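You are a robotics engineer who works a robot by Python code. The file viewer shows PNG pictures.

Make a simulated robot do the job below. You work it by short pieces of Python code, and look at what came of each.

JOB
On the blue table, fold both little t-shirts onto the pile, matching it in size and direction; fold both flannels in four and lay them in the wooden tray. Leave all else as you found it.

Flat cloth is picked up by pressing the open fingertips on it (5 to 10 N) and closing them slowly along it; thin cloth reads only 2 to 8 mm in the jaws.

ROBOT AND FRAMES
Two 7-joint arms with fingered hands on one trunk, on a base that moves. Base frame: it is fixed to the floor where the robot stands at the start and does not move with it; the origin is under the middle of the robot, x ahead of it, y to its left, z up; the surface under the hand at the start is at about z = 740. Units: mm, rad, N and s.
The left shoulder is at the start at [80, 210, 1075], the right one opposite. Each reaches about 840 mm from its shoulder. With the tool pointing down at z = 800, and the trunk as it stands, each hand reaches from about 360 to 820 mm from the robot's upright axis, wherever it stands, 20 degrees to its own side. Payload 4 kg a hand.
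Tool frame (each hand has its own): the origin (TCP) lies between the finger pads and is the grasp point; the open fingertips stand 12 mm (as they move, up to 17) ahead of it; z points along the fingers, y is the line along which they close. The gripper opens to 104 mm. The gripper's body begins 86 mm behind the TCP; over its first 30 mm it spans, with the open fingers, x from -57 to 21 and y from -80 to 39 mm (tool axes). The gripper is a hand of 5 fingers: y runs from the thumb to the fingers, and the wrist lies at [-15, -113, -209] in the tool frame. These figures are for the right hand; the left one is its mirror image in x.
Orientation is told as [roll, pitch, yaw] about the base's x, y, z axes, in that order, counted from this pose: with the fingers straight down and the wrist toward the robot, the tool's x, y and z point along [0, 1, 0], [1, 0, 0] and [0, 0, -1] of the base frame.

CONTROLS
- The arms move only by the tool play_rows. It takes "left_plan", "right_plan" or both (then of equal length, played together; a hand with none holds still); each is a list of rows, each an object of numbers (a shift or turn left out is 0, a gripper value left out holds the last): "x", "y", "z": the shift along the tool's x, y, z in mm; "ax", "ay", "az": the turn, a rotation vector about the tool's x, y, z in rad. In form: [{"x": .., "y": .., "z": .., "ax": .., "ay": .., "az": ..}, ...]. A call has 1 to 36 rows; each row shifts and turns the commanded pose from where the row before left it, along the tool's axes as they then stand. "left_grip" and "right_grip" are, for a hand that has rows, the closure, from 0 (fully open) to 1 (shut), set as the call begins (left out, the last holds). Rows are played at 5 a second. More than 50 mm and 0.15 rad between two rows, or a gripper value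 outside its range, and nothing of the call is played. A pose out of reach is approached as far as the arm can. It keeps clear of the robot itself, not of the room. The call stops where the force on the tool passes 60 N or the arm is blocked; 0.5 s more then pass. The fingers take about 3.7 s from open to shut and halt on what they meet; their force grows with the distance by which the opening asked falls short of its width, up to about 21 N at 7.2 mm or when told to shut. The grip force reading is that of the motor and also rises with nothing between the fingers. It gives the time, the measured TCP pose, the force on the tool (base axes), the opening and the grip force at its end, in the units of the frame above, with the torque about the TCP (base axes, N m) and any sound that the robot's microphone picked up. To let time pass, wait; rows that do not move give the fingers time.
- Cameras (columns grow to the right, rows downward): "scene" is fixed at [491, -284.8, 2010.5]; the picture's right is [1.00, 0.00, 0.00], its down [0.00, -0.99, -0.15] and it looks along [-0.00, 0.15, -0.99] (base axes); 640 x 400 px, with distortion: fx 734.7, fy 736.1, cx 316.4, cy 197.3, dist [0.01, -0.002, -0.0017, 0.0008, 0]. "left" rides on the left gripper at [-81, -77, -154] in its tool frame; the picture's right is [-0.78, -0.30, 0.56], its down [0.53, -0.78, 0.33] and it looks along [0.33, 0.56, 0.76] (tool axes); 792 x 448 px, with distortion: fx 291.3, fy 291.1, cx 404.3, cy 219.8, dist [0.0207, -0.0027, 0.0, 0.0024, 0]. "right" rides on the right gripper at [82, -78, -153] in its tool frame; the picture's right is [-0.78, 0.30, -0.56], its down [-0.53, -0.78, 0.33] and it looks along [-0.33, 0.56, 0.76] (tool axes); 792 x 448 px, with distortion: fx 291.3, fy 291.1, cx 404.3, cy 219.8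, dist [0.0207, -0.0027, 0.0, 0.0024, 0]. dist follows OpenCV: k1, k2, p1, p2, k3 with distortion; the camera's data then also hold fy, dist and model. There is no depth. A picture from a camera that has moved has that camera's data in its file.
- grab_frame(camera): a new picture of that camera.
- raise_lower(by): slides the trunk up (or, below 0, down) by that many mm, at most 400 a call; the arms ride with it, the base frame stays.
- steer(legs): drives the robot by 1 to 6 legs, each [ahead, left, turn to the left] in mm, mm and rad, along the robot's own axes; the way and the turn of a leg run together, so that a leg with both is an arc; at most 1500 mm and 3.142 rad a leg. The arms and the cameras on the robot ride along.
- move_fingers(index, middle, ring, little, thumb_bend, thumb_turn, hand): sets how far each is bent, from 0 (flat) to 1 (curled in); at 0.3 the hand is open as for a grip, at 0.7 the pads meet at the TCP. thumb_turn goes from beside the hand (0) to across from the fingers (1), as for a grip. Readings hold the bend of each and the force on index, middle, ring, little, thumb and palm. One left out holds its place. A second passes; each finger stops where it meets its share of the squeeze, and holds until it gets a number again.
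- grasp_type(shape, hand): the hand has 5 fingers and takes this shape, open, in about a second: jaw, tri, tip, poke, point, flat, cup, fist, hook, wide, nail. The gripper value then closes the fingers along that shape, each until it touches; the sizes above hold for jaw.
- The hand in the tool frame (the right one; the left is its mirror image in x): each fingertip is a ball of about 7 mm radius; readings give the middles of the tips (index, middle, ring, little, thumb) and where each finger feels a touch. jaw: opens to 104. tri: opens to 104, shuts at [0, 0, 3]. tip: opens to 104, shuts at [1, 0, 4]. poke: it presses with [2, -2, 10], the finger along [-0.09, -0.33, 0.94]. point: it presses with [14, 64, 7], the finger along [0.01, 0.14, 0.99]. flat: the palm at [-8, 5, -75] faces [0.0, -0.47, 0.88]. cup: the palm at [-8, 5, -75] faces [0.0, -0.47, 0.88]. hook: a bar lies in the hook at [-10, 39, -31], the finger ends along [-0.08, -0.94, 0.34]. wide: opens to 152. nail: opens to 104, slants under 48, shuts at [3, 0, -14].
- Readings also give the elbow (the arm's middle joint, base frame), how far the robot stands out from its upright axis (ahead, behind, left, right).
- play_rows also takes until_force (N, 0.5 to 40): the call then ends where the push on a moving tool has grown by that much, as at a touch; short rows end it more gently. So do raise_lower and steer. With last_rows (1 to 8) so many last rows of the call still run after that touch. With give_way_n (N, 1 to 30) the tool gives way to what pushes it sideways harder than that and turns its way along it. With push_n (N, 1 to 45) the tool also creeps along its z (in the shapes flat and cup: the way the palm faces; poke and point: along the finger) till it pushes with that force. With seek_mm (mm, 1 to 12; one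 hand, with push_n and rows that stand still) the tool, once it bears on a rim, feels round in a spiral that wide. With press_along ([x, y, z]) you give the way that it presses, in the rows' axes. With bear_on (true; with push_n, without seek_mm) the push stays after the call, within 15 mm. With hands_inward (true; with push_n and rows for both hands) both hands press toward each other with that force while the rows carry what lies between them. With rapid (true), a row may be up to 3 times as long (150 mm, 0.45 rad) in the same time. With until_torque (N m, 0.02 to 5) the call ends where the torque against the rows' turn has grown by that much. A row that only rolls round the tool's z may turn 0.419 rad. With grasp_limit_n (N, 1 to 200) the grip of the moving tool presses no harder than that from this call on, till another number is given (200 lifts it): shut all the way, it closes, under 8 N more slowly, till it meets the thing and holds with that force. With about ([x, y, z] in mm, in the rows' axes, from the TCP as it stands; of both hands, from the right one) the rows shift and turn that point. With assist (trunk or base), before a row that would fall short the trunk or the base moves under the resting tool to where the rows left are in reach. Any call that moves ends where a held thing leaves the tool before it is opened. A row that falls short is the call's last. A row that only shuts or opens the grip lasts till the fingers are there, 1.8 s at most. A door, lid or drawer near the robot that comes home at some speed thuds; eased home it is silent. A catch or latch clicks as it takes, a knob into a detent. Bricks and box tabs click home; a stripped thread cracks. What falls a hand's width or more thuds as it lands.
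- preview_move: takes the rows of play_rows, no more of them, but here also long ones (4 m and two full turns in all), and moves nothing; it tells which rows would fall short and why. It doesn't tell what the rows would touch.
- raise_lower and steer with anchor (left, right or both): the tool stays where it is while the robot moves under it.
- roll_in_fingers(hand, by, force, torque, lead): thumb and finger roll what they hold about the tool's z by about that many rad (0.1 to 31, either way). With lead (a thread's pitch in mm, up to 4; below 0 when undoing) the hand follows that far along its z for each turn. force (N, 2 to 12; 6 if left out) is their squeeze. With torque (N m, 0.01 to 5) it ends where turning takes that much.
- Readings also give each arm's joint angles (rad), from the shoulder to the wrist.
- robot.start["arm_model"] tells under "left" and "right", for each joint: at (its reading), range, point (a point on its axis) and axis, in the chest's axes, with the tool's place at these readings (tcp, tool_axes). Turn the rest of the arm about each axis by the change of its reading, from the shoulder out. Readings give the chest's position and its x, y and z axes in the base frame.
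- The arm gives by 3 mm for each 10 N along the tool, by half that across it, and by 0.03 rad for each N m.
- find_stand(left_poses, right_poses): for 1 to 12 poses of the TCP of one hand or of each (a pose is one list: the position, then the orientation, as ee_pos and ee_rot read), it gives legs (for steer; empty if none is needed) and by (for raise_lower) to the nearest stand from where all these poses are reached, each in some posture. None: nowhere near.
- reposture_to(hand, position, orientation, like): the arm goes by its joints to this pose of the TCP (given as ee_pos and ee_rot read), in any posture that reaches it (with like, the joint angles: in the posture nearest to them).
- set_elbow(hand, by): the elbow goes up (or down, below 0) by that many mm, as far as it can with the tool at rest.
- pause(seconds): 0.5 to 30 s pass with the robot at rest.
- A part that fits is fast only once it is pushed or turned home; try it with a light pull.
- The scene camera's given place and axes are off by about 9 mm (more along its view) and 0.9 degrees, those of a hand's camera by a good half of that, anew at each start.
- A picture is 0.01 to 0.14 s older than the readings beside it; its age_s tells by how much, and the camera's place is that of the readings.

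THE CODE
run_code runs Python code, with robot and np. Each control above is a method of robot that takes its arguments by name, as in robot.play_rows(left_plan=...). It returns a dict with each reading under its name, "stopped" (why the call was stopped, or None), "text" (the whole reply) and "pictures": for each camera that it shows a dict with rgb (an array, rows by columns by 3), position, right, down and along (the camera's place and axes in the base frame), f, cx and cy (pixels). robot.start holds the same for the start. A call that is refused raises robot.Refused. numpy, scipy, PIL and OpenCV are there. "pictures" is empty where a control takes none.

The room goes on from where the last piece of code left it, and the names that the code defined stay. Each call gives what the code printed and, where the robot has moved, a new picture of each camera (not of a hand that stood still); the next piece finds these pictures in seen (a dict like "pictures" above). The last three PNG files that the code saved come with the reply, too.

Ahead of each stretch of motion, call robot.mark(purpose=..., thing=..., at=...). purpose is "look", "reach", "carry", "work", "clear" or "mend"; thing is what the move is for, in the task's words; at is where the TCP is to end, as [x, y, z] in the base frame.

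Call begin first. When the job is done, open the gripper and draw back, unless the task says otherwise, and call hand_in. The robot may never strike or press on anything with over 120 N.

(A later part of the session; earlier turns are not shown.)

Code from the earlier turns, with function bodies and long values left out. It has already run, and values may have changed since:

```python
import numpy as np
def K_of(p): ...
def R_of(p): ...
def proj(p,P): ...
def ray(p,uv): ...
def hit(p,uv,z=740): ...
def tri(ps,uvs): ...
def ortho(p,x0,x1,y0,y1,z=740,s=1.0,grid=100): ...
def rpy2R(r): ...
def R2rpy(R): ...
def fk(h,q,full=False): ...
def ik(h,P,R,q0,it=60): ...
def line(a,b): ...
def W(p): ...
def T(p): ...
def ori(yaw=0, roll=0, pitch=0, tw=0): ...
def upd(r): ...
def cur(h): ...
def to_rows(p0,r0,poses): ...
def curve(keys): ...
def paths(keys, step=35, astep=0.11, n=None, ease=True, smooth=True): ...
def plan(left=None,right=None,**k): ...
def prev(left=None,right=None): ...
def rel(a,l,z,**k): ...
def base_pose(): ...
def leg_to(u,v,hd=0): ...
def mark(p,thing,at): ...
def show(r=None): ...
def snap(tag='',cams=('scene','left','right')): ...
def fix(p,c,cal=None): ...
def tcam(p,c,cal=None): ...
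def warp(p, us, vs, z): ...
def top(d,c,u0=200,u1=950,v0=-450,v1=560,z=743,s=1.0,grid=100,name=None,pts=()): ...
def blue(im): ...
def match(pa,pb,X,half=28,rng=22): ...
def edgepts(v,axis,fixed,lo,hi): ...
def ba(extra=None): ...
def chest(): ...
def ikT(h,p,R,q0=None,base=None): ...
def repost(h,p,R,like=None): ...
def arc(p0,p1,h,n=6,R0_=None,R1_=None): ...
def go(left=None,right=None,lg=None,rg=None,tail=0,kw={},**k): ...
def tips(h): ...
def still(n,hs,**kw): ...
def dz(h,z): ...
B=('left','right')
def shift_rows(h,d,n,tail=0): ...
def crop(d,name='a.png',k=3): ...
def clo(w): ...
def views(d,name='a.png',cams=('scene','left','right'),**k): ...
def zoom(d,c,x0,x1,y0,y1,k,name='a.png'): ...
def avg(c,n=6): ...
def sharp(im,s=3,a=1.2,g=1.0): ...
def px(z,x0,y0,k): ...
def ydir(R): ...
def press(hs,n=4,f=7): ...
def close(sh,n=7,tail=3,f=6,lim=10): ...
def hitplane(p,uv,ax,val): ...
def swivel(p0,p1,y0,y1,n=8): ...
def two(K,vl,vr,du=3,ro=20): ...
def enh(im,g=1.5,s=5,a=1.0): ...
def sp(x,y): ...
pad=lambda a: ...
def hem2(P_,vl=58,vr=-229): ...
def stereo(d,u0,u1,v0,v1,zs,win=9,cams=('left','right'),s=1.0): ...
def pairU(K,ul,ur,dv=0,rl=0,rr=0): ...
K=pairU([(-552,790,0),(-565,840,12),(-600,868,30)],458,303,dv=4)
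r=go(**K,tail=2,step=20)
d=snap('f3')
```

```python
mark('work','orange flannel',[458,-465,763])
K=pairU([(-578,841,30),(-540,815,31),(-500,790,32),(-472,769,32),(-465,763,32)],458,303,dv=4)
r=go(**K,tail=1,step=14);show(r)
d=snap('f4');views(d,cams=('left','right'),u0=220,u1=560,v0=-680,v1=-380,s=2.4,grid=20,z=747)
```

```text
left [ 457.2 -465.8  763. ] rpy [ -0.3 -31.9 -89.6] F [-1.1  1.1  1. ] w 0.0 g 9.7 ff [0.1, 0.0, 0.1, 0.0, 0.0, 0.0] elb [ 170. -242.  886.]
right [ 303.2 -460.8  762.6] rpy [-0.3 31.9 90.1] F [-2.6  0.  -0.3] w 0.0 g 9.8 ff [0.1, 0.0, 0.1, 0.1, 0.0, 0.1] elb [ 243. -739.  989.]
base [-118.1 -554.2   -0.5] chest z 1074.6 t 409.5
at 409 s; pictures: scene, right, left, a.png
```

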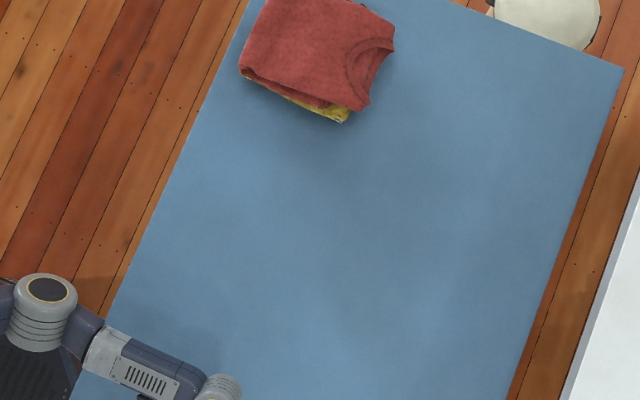

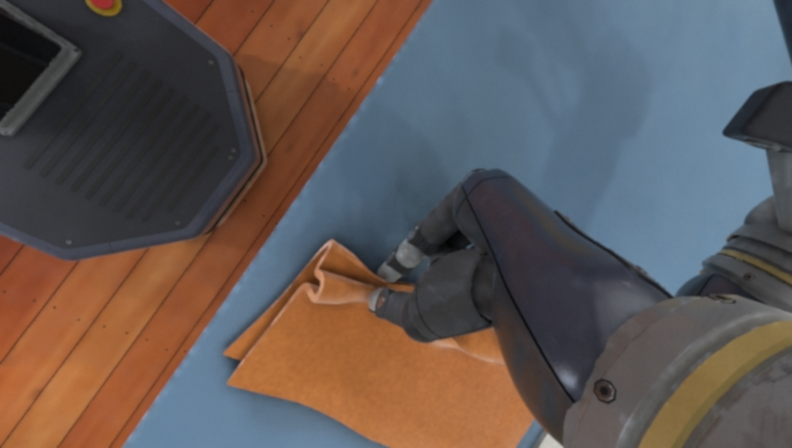

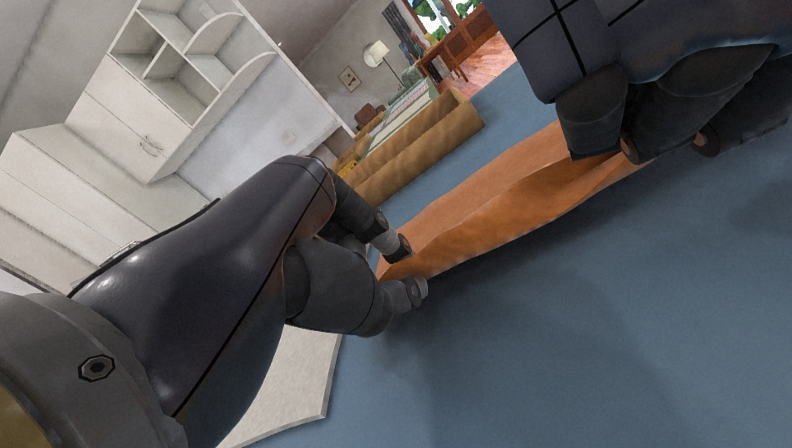

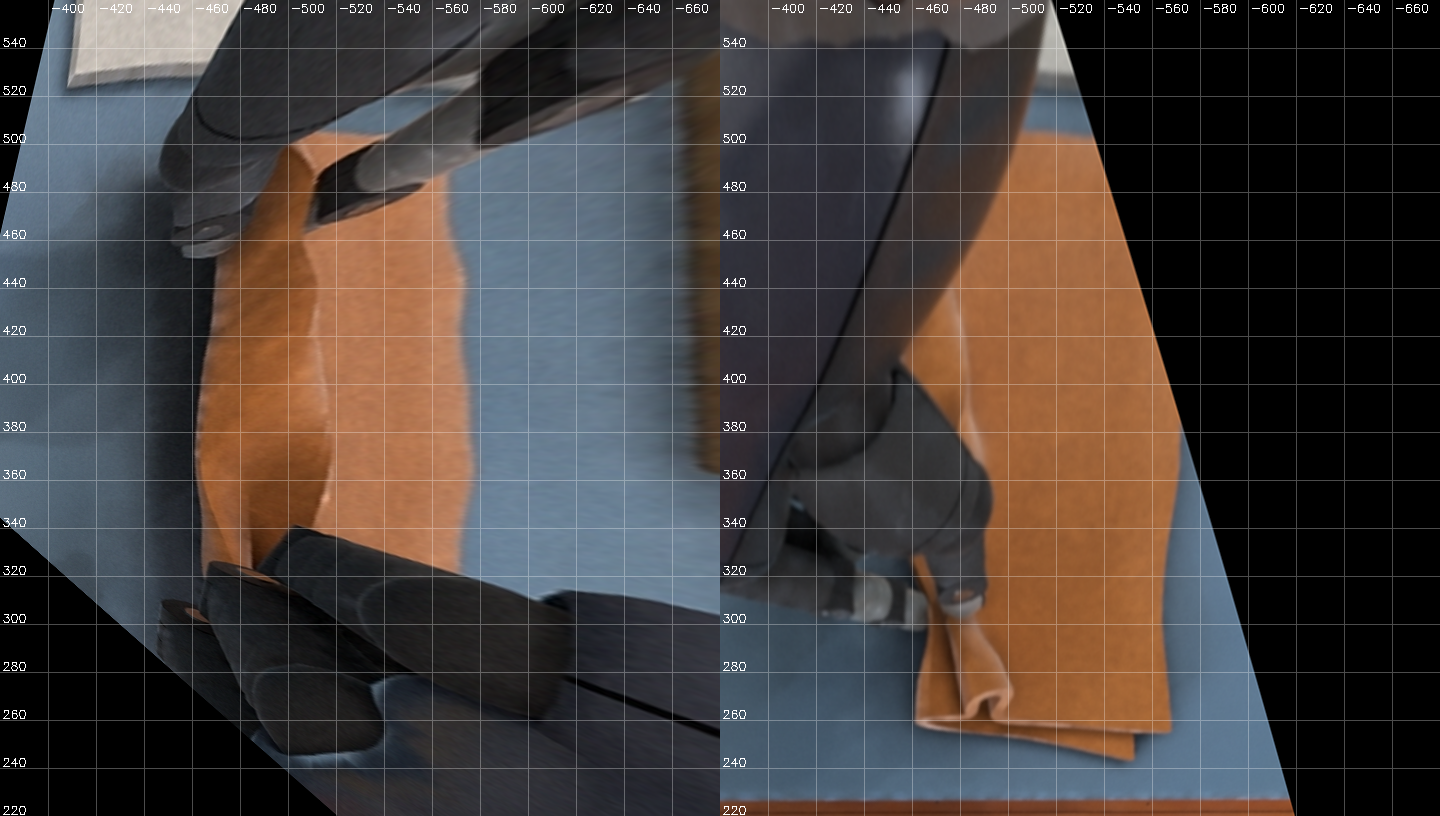

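```python
mark('clear','orange flannel',[458,-420,800])
r=upd(robot.play_rows(left_plan=shift_rows('left',[0,12,5],4,tail=2),right_plan=shift_rows('right',[0,12,5],4,tail=2),left_grip=clo(26),right_grip=clo(26)));print(r['stopped'])
K=pairU([(-432,771,32),(-420,800,22),(-430,835,5)],458,303,dv=4)
r=go(**K,tail=1,step=14);show(r)
d=snap('f5');views(d,cams=('left','right'),u0=220,u1=560,v0=-680,v1=-380,s=2.4,grid=20,z=748)
```

```text
None
left [ 457.8 -430.   835.9] rpy [  0.3  -4.9 -89.9] F [0.4 0.9 1.1] w 28.1 g 0.0 ff [0.0, 0.0, 0.0, 0.1, 0.0, 0.1] elb [ 196. -212.  945.]
right [ 303.2 -426.6  835.2] rpy [ 0.2  5.1 89.9] F [ 0.1 -1.4 -0.9] w 27.8 g 0.0 ff [0.0, 0.0, 0.0, 0.1, 0.0, 0.1] elb [ 236. -798.  968.]
base [-118.1 -554.2   -0.5] chest z 1074.0 t 413.3
at 413 s; pictures: scene, right, left, a.png
```

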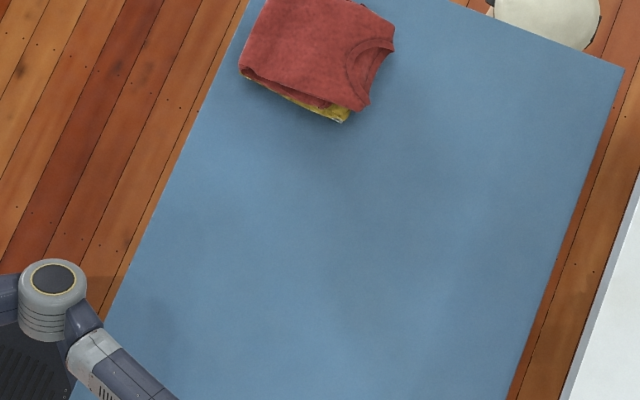

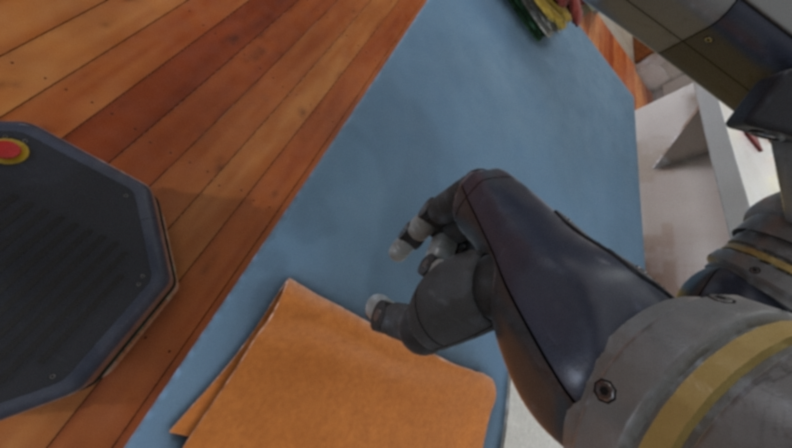

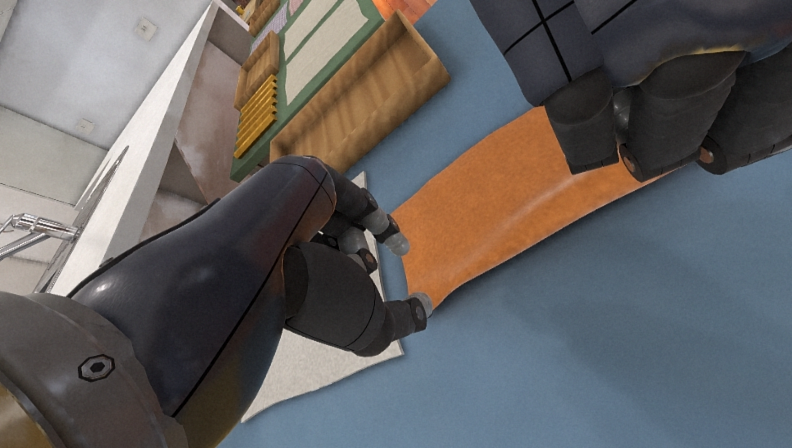

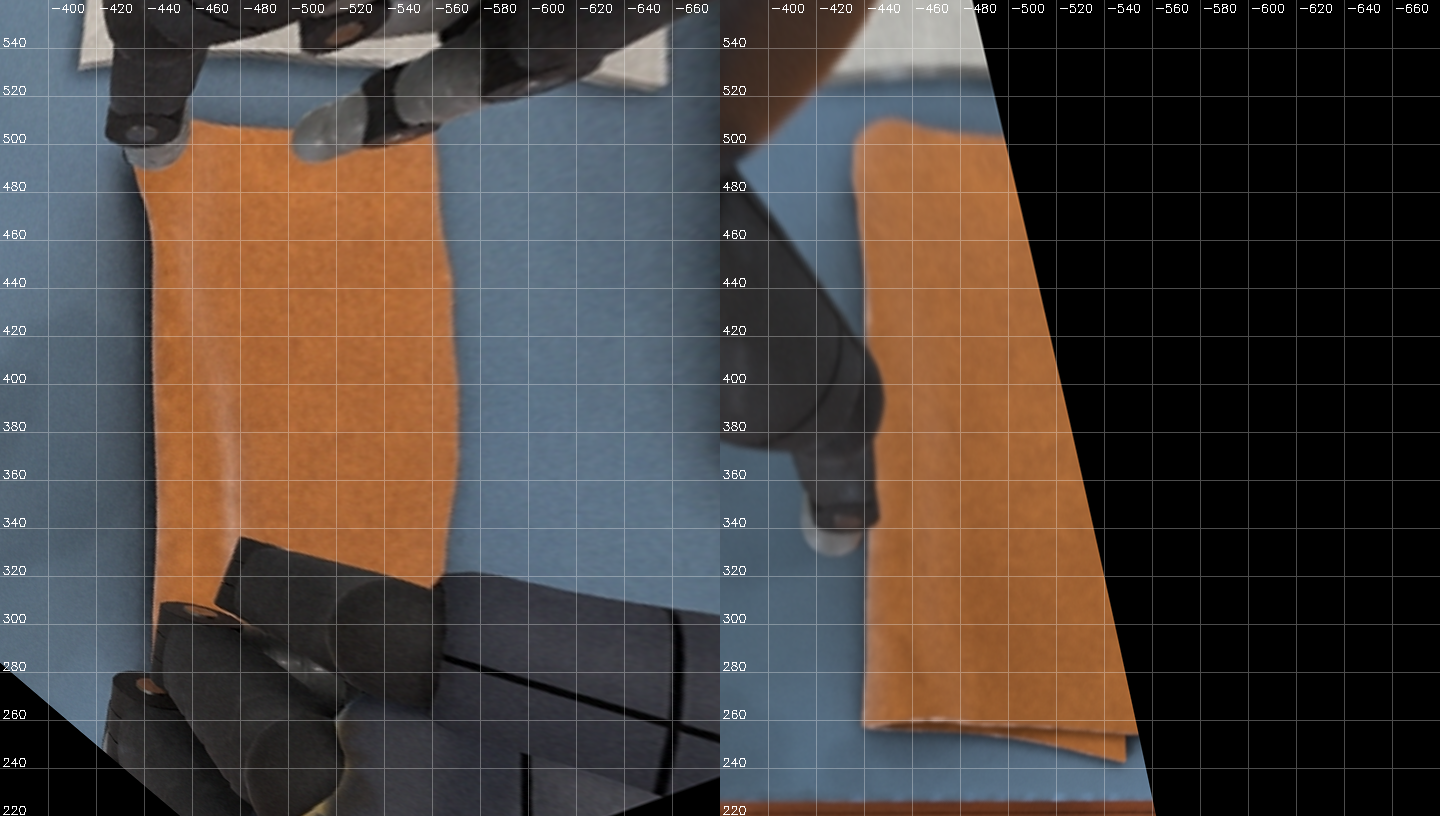

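```python
mark('reach','orange flannel',[380,-461,760])
L=[([430,-425,840],ori(-52,-9,0)),([380,-461,800],ori(0,-20,0))];Rk=[([328,-520,840],ori(52,9,0)),([379,-545,800],ori(0,20,0))]
t=prev(L+[([380,-461,757],ori(0,-20,0))],Rk+[([379,-545,757],ori(0,20,0))]);print(t[:500])
if t.startswith('every'):
    r=go(left=L,right=Rk,lg=clo(58),rg=clo(58),tail=1)
    show(r);print(tips('left')[[0,4]].round(1),tips('right')[[0,4]].round(1))
    d=snap('f6');views(d,cams=('left','right'),u0=220,u1=560,v0=-680,v1=-380,s=2.4,grid=20,z=748)
```

```text
every row is in reach
left fingertips at the last pose, as now bent (base frame): [[196.0, -579.0, 753.0], [184.0, -546.0, 799.0], [188.0, -528.0, 800.0], [192.0, -515.0, 802.0], [158.0, -563.0, 754.0]]
right fingertips at the last pose, as now bent (base frame): [[166.0, -654.0, 753.0], [134.0, -668.0, 798.0], [124.0, -684.0, 800.0], [118.0, -695.0, 803.0], [127.0, -638.0, 754.0]]
left [ 379.9 -460.7  799.3] rpy [-20.    0.2  -0.1] F [-0.1  0.1  1.1] w 57.4 g 0.0 ff [0.0, 0.1, 0.0, 0.0, 0.0, 0.0] elb [  70. -217.  827.]
right [ 378.8 -544.4  799.8] rpy [20.3 -0.2  0.2] F [ 0.8 -2.9  2. ] w 57.0 g 0.0 ff [0.1, 0.0, 0.1, 0.0, 0.0, 0.0] elb [ 144. -878.  868.]
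base [-118.1 -554.2   -0.5] chest z 1074.9 t 418.2
[[ 417.1 -462.5  794.8]
 [ 343.1 -462.6  796.5]] [[ 415.1 -542.6  796.1]
 [ 341.5 -543.7  797.2]]
at 418 s; pictures: scene, right, left, a.png
```

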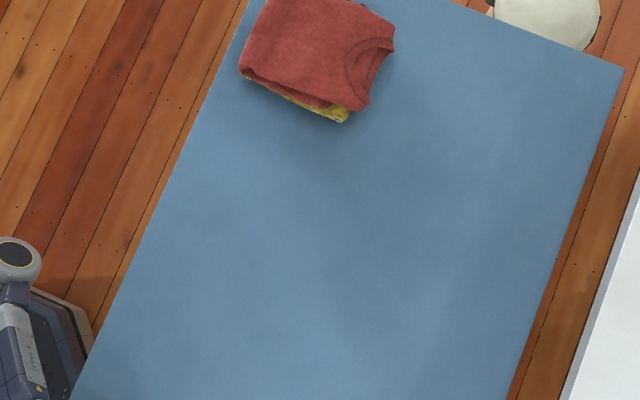

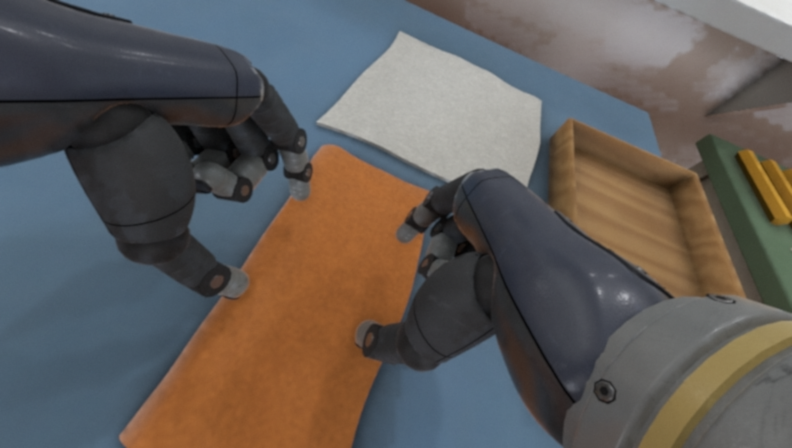

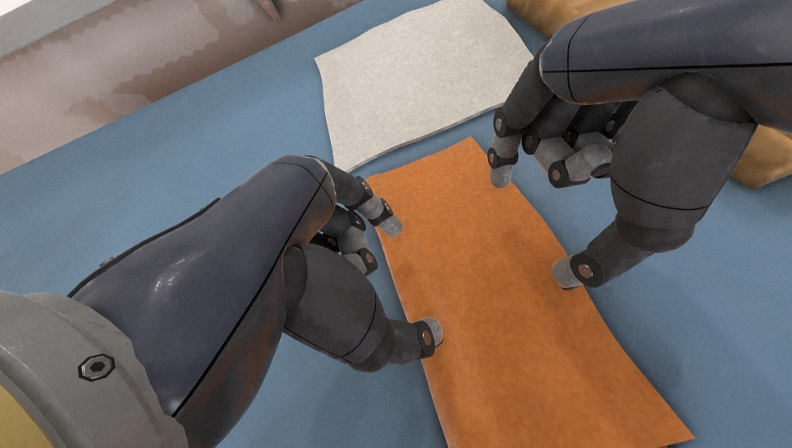

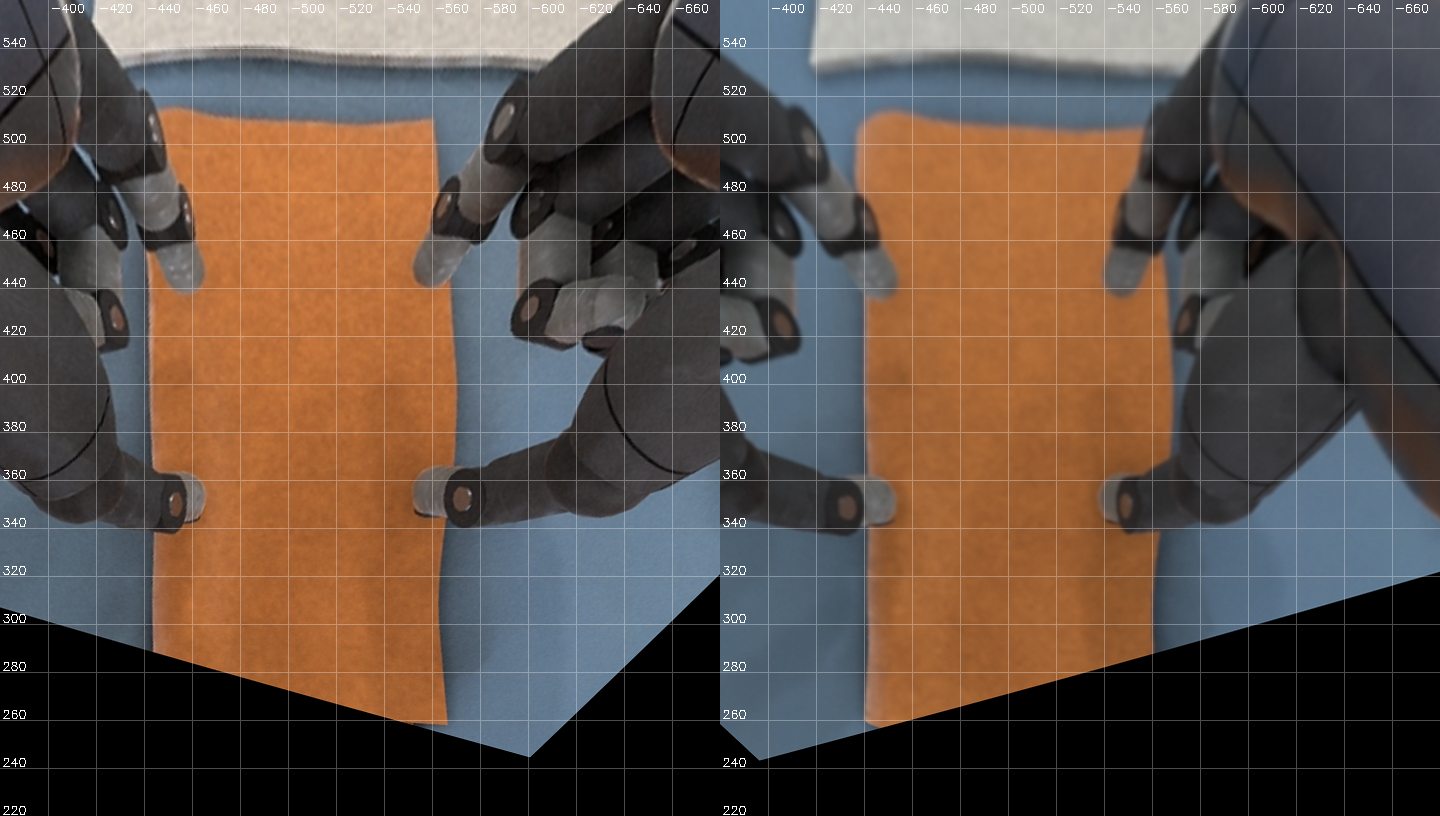

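```python
r=go(left=[([383,-461,758],ori(0,-20,0))],right=[([381,-542,758],ori(0,20,0))],tail=1)
show(r)
r=press(B,4,6);show(r);print(tips('left')[[0,4]].round(1),tips('right')[[0,4]].round(1))
mark('work','orange flannel',[383,-461,754])
r=close({'left':0,'right':0},n=8,tail=3,f=6,lim=10);show(r)
d=snap('f7');crop(d)
```

```text
left [ 382.8 -461.1  758. ] rpy [-20.    0.2  -0.1] F [0.1 1.2 0.8] w 57.7 g 0.1 ff [0.1, 0.0, 0.0, 0.0, 0.1, 0.0] elb [  45. -230.  811.]
right [ 381.2 -542.2  758.3] rpy [19.9  0.1 -0.1] F [-0.4 -1.4  1.4] w 57.0 g 0.1 ff [0.1, 0.1, 0.1, 0.1, 0.1, 0.0] elb [ 126. -875.  851.]
base [-118.1 -554.2   -0.5] chest z 1074.9 t 419.4
left [ 383.2 -462.   755.7] rpy [-20.    0.   -0.1] F [-1.4  2.   5.9] w 59.2 g 0.1 ff [0.0, 0.0, 0.0, 0.1, 0.1, 0.1] elb [  43. -232.  810.]
right [ 381.1 -541.7  756.9] rpy [19.9  0.1 -0.2] F [-1.4 -2.   4.1] w 59.2 g 0.0 ff [0.0, 0.0, 0.0, 0.0, 0.1, 0.0] elb [ 126. -874.  851.]
base [-118.1 -554.2   -0.5] chest z 1075.0 t 420.4
[[ 420.4 -463.7  751.3]
 [ 345.9 -463.1  752.9]] [[ 418.6 -540.3  752.7]
 [ 343.8 -540.8  754.5]]
left tips [[388.7, -466.0, 753.6], [368.8, -464.8, 752.6]] w 0.0 g 10.1
right tips [[385.4, -538.2, 754.5], [363.8, -538.4, 753.1]] w 0.7 g 9.4
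left [ 383.6 -462.7  756.7] rpy [-20.2  -0.1  -0.1] F [-0.2  0.5  6.4] w 0.0 g 10.1 ff [0.0, 0.0, 0.0, 0.0, 0.1, 0.0] elb [  44. -233.  810.]
right [ 380.8 -541.3  756.6] rpy [20.   0.1 -0.1] F [-0.9 -0.6  6.1] w 0.7 g 9.4 ff [0.1, 0.1, 0.1, 0.0, 0.0, 0.0] elb [ 125. -873.  850.]
base [-118.1 -554.2   -0.5] chest z 1074.9 t 425.6
at 426 s; pictures: scene, right, left, a.png
```

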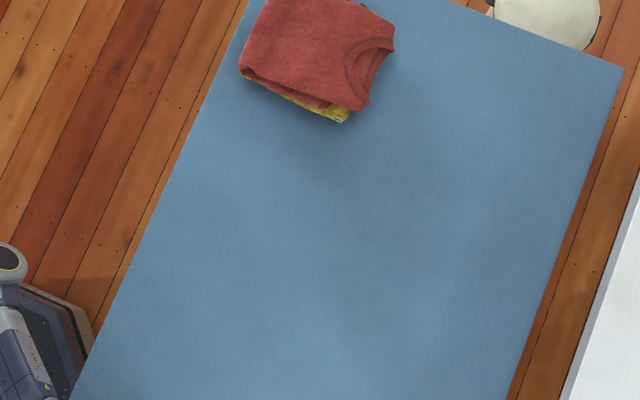

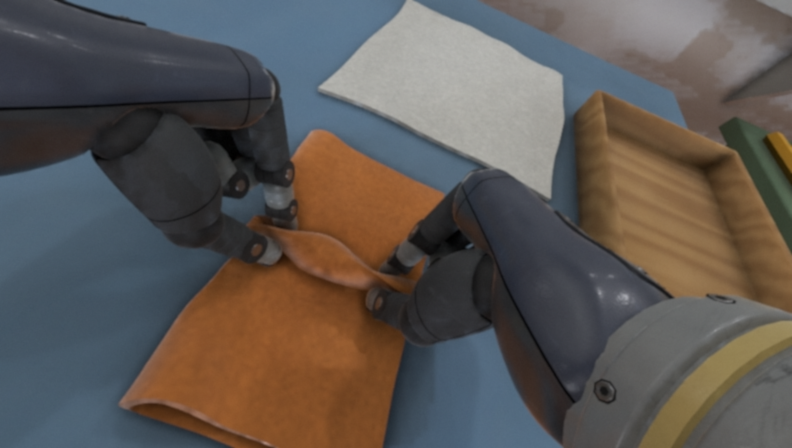

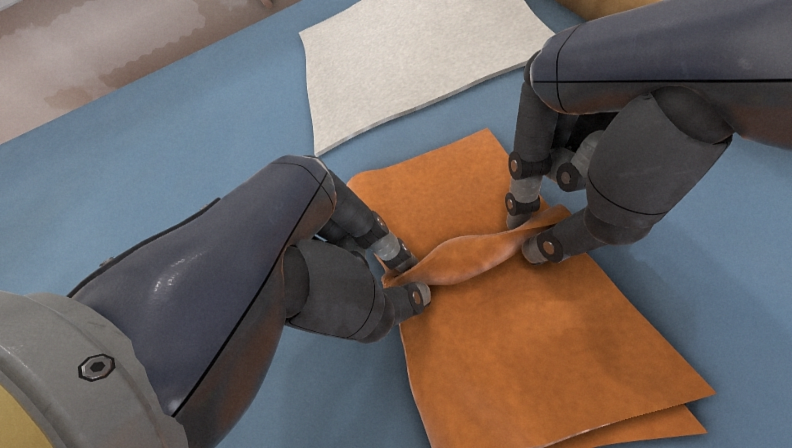

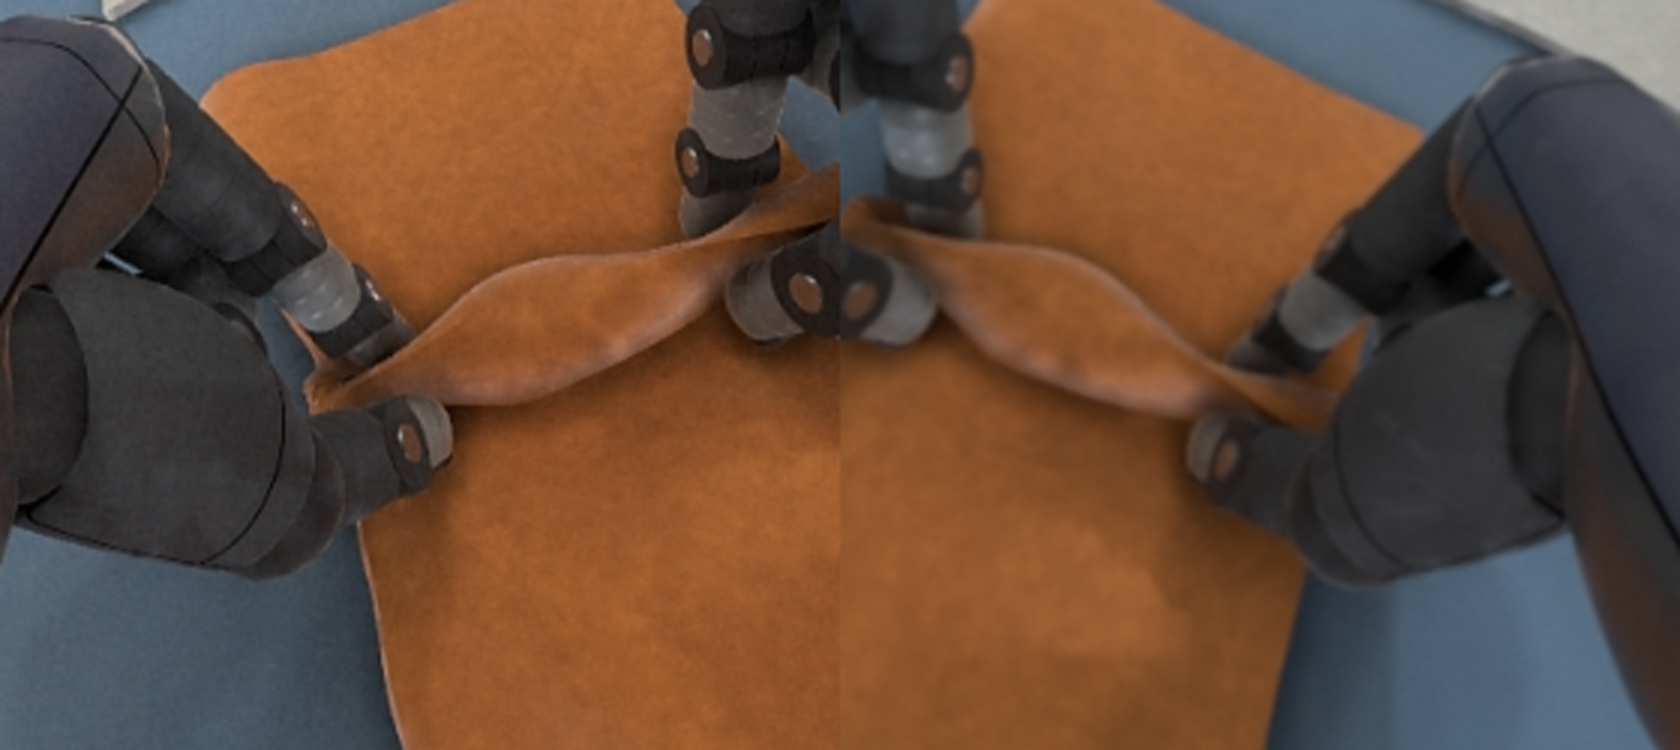

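```python
views(d,cams=('left','right'),u0=220,u1=560,v0=-680,v1=-380,s=2.4,grid=20,z=748)
```

```text
at 426 s; pictures: a.png
```

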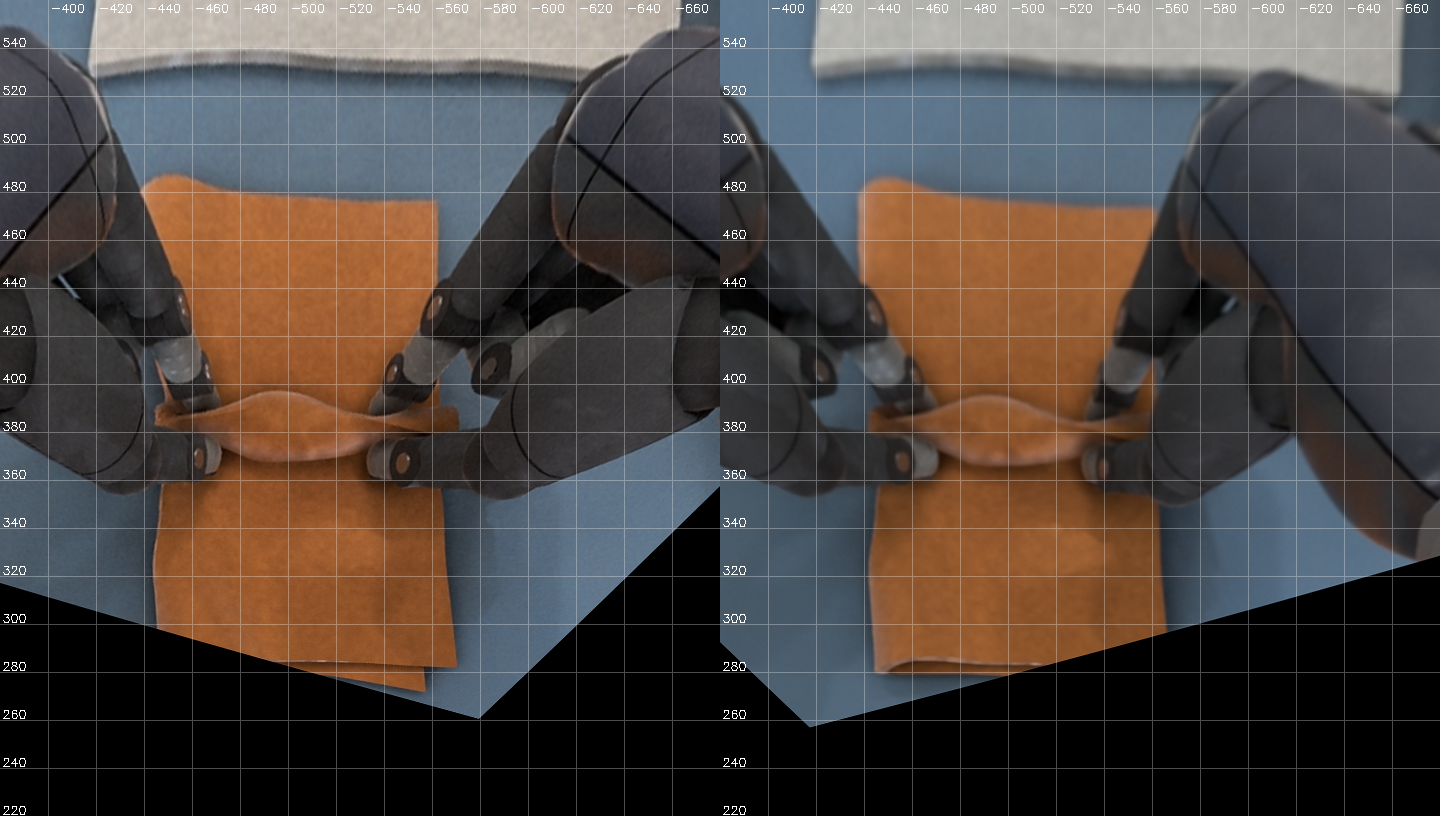

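```python
mark('carry','orange flannel',[600,-756,900])
L=[([383,-463,795],ori(0,-20,0)),([400,-470,855],ori(0,-20,10)),([470,-510,905],ori(0,-20,25))]
Rk=[([380,-541,795],ori(0,20,0)),([397,-548,855],ori(0,20,10)),([467,-588,905],ori(0,20,25))]
r=go(left=L,right=Rk,tail=0,step=25);show(r)
r=upd(robot.steer(legs=[leg_to(-110,-800)]));show(r)
d=snap('f8');views(d,cams=('left','right'),u0=320,u1=800,v0=-960,v1=-640,s=2,grid=20,z=775)
```

```text
left [ 468.9 -511.   902.1] rpy [-20.1 -24.8  -0.1] F [-0.1  0.5  0.3] w 0.0 g 10.0 ff [0.0, 0.1, 0.1, 0.0, 0.0, 0.1] elb [ 132. -231.  856.]
right [ 467.6 -586.7  902.9] rpy [ 20.  -25.    0.1] F [-0.  -5.8  0.4] w 0.7 g 10.1 ff [0.0, 0.0, 0.0, 0.1, 0.1, 0.1] elb [ 150. -905.  890.]
base [-118.1 -554.2   -0.5] chest z 1074.5 t 428.7
left [ 476.8 -750.6  902. ] rpy [-20.  -24.8   0.3] F [-0.1 -0.7  0.8] w 0.0 g 9.9 ff [0.0, 0.0, 0.0, 0.0, 0.0, 0.0] elb [ 136. -474.  856.]
right [ 475.4 -826.6  902.9] rpy [ 20.  -25.    0.5] F [-0.  -3.5  0.8] w 0.7 g 10.0 ff [0.1, 0.1, 0.0, 0.1, 0.0, 0.0] elb [  160. -1147.   890.]
base [-111.9 -801.8   -0. ] chest z 1074.5 t 431.2
at 432 s; pictures: scene, right, left, a.png
```

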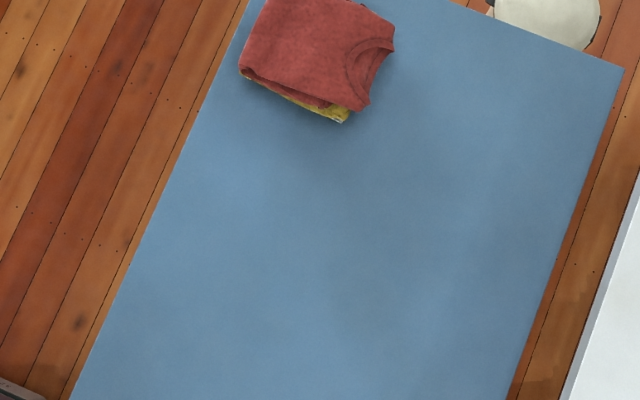

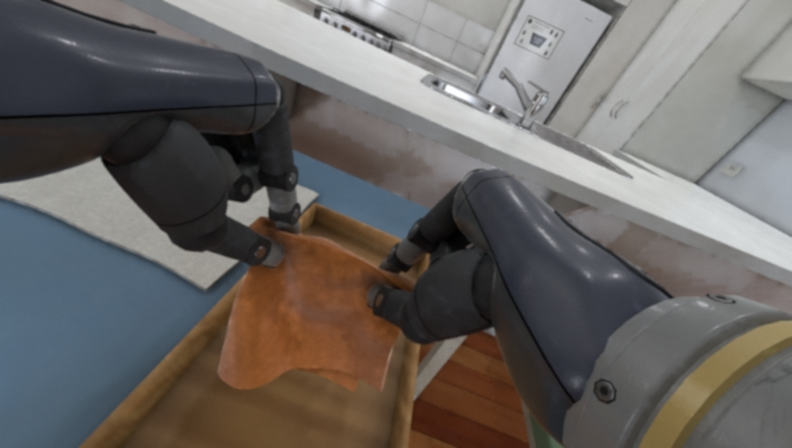

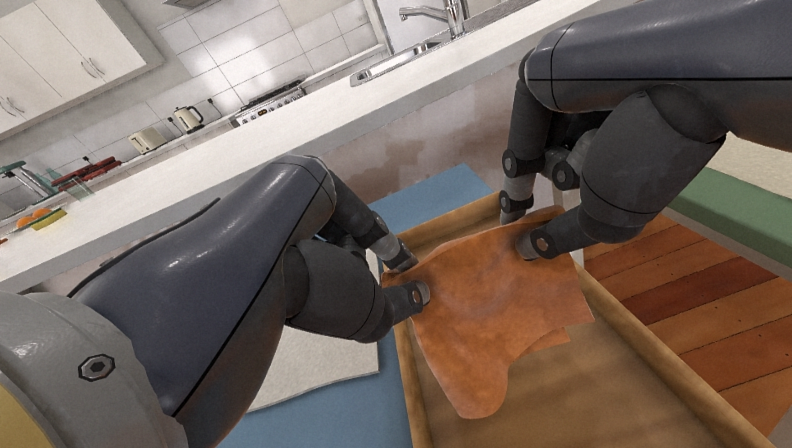

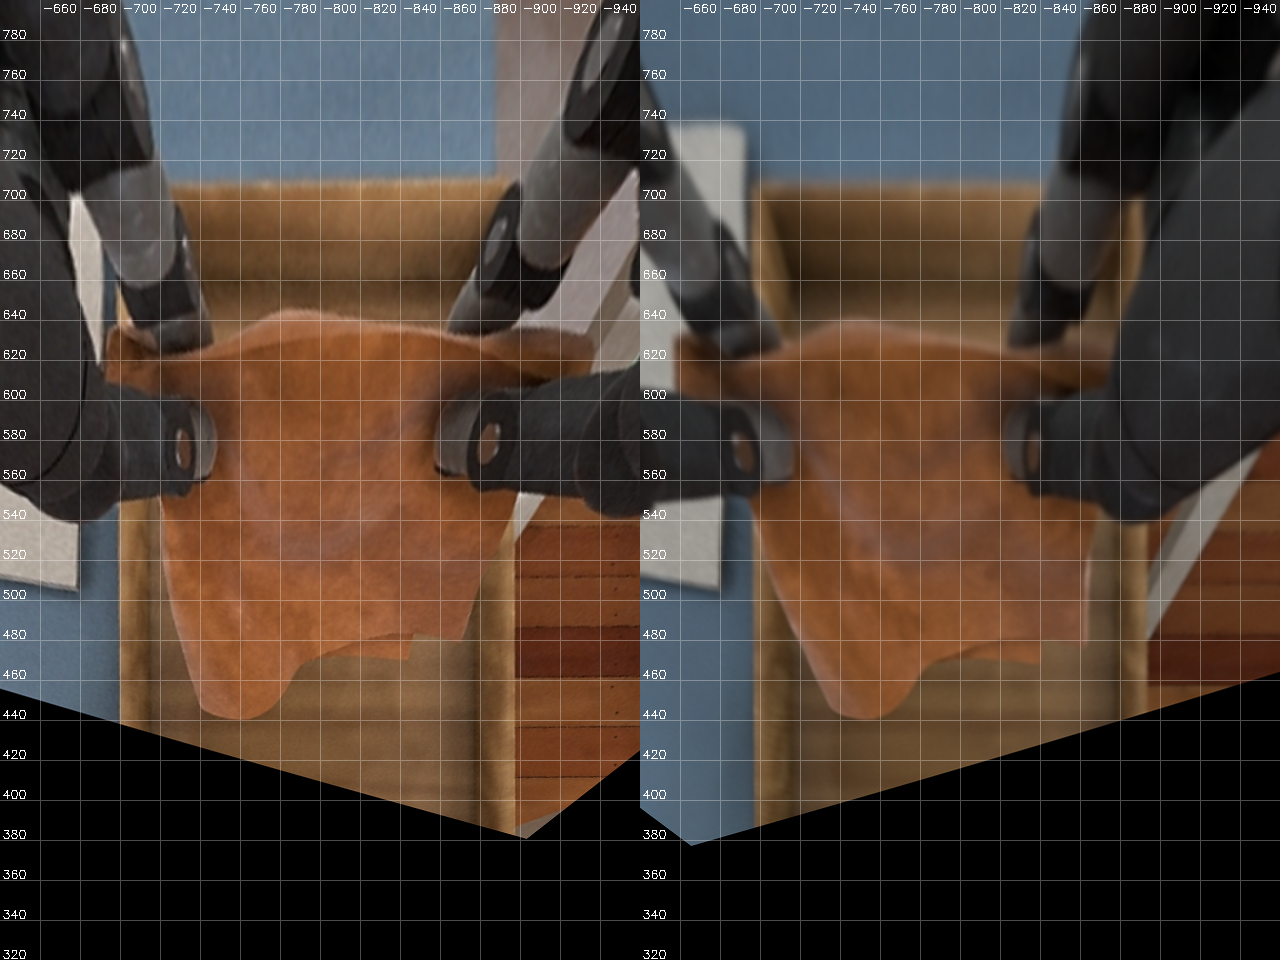

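```python
pl,pr=tcam(d['left'],'left'),tcam(d['right'],'right')
for a,b in [((478,418),(240,389)),((594,321),(383,390)),((569,341),(355,391))]:
    X,e=tri([pl,pr],[np.array(a,float),np.array(b,float)]);print(X.round(),np.round(e,1))
K=two([(600,895,36),(682,872,45)],-756,-833,du=-2)
K2=two([(600,895,36),(682,872,45),(660,842,45),(625,808,45),(585,772,42)],-756,-833,du=-2)
t=prev(**K2);print(t[:300])
mark('carry','orange flannel',[585,-756,772])
r=go(**K,tail=2,step=30);show(r)
d=snap('f9');crop(d)
```

```text
[ 456. -750.  740.] [0.1 0.1]
[ 462. -858.  804.] [0. 0.]
[ 464. -839.  786.] [0.7 0.6]
every row is in reach
left fingertips at the last pose, as now bent (base frame): [[262.0, -925.0, 774.0], [234.0, -881.0, 810.0], [239.0, -863.0, 809.0], [243.0, -851.0, 808.0], [249.0, -919.0, 761.0]]
right fingertips at the last pose, as now bent (base frame): [[234.0, -990.0, 772.0], [182.0, -10
left [ 682.  -755.6  871.7] rpy [-20.3 -44.9   0.1] F [-0.6 -0.1  0.5] w 0.0 g 10.2 ff [0.0, 0.1, 0.0, 0.1, 0.0, 0.0] elb [ 197. -536.  889.]
right [ 680.  -833.3  872.6] rpy [ 19.8 -45.1   0.4] F [-0.8 -6.2  1.1] w 0.7 g 9.8 ff [0.0, 0.0, 0.1, 0.1, 0.1, 0.0] elb [  203. -1070.   899.]
base [-111.8 -801.9   -0. ] chest z 1074.3 t 434.9
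at 435 s; pictures: scene, right, left, a.png
```

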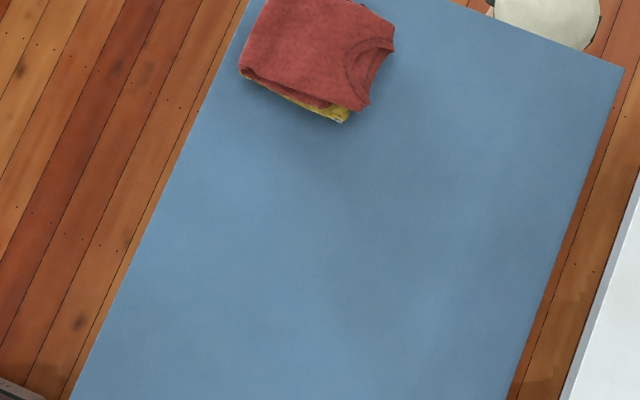

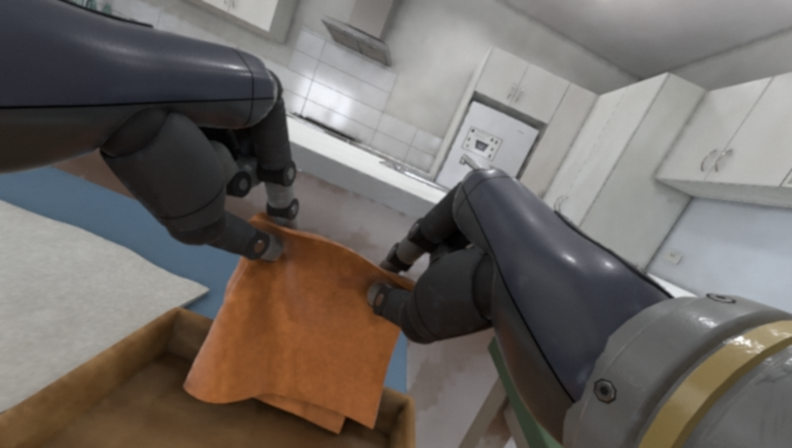

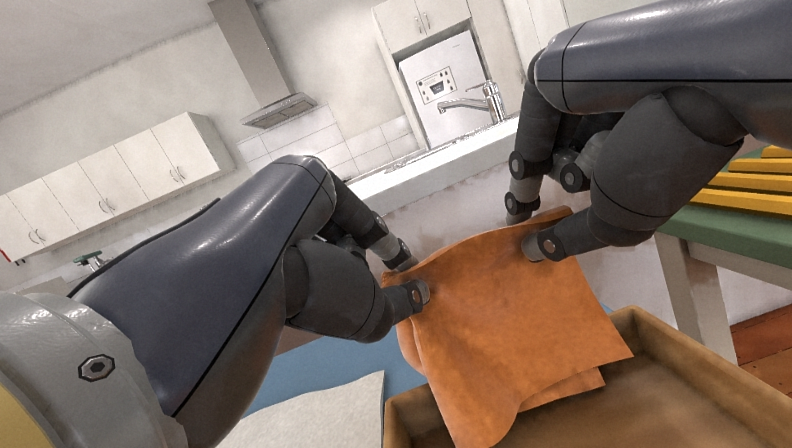

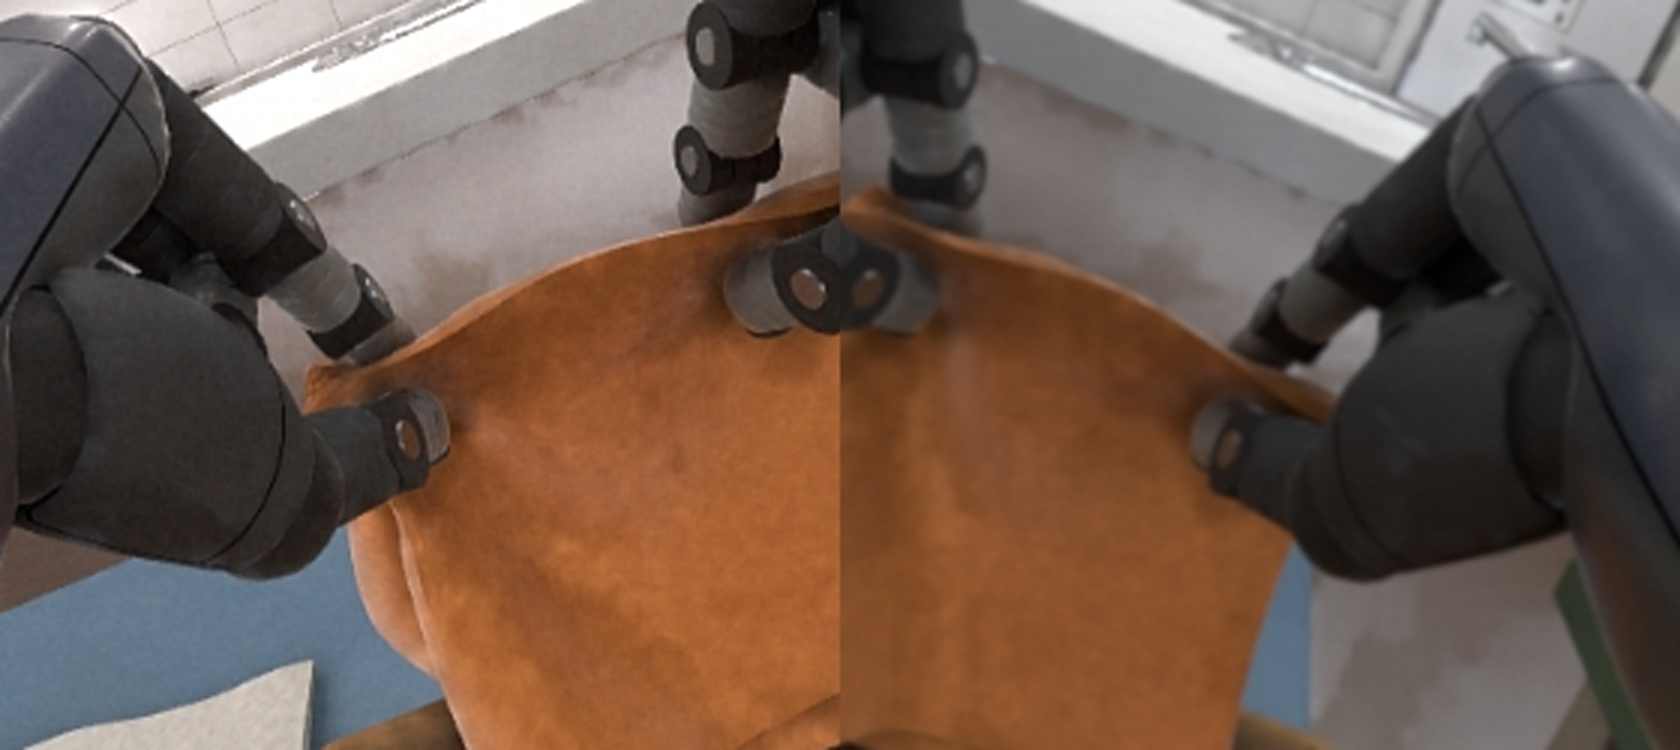

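```python
K=two([(668,850,45),(640,826,45),(610,800,44)],-756,-833,du=-2)
r=go(**K,tail=1,step=12);show(r)
d=snap('f10');crop(d)
```

```text
left [ 610.5 -755.7  800.6] rpy [-19.9 -43.9  -0. ] F [ 0.7 -0.1  1.6] w 0.0 g 10.2 ff [0.0, 0.0, 0.1, 0.0, 0.1, 0.0] elb [ 124. -543.  823.]
right [ 607.7 -832.2  799.5] rpy [ 20.  -43.8  -0.3] F [ 0.7 -3.2  2.1] w 0.7 g 9.8 ff [0.1, 0.0, 0.0, 0.1, 0.0, 0.0] elb [  129. -1062.   828.]
base [-111.8 -801.9   -0. ] chest z 1074.3 t 437.7
at 438 s; pictures: scene, right, left, a.png
```

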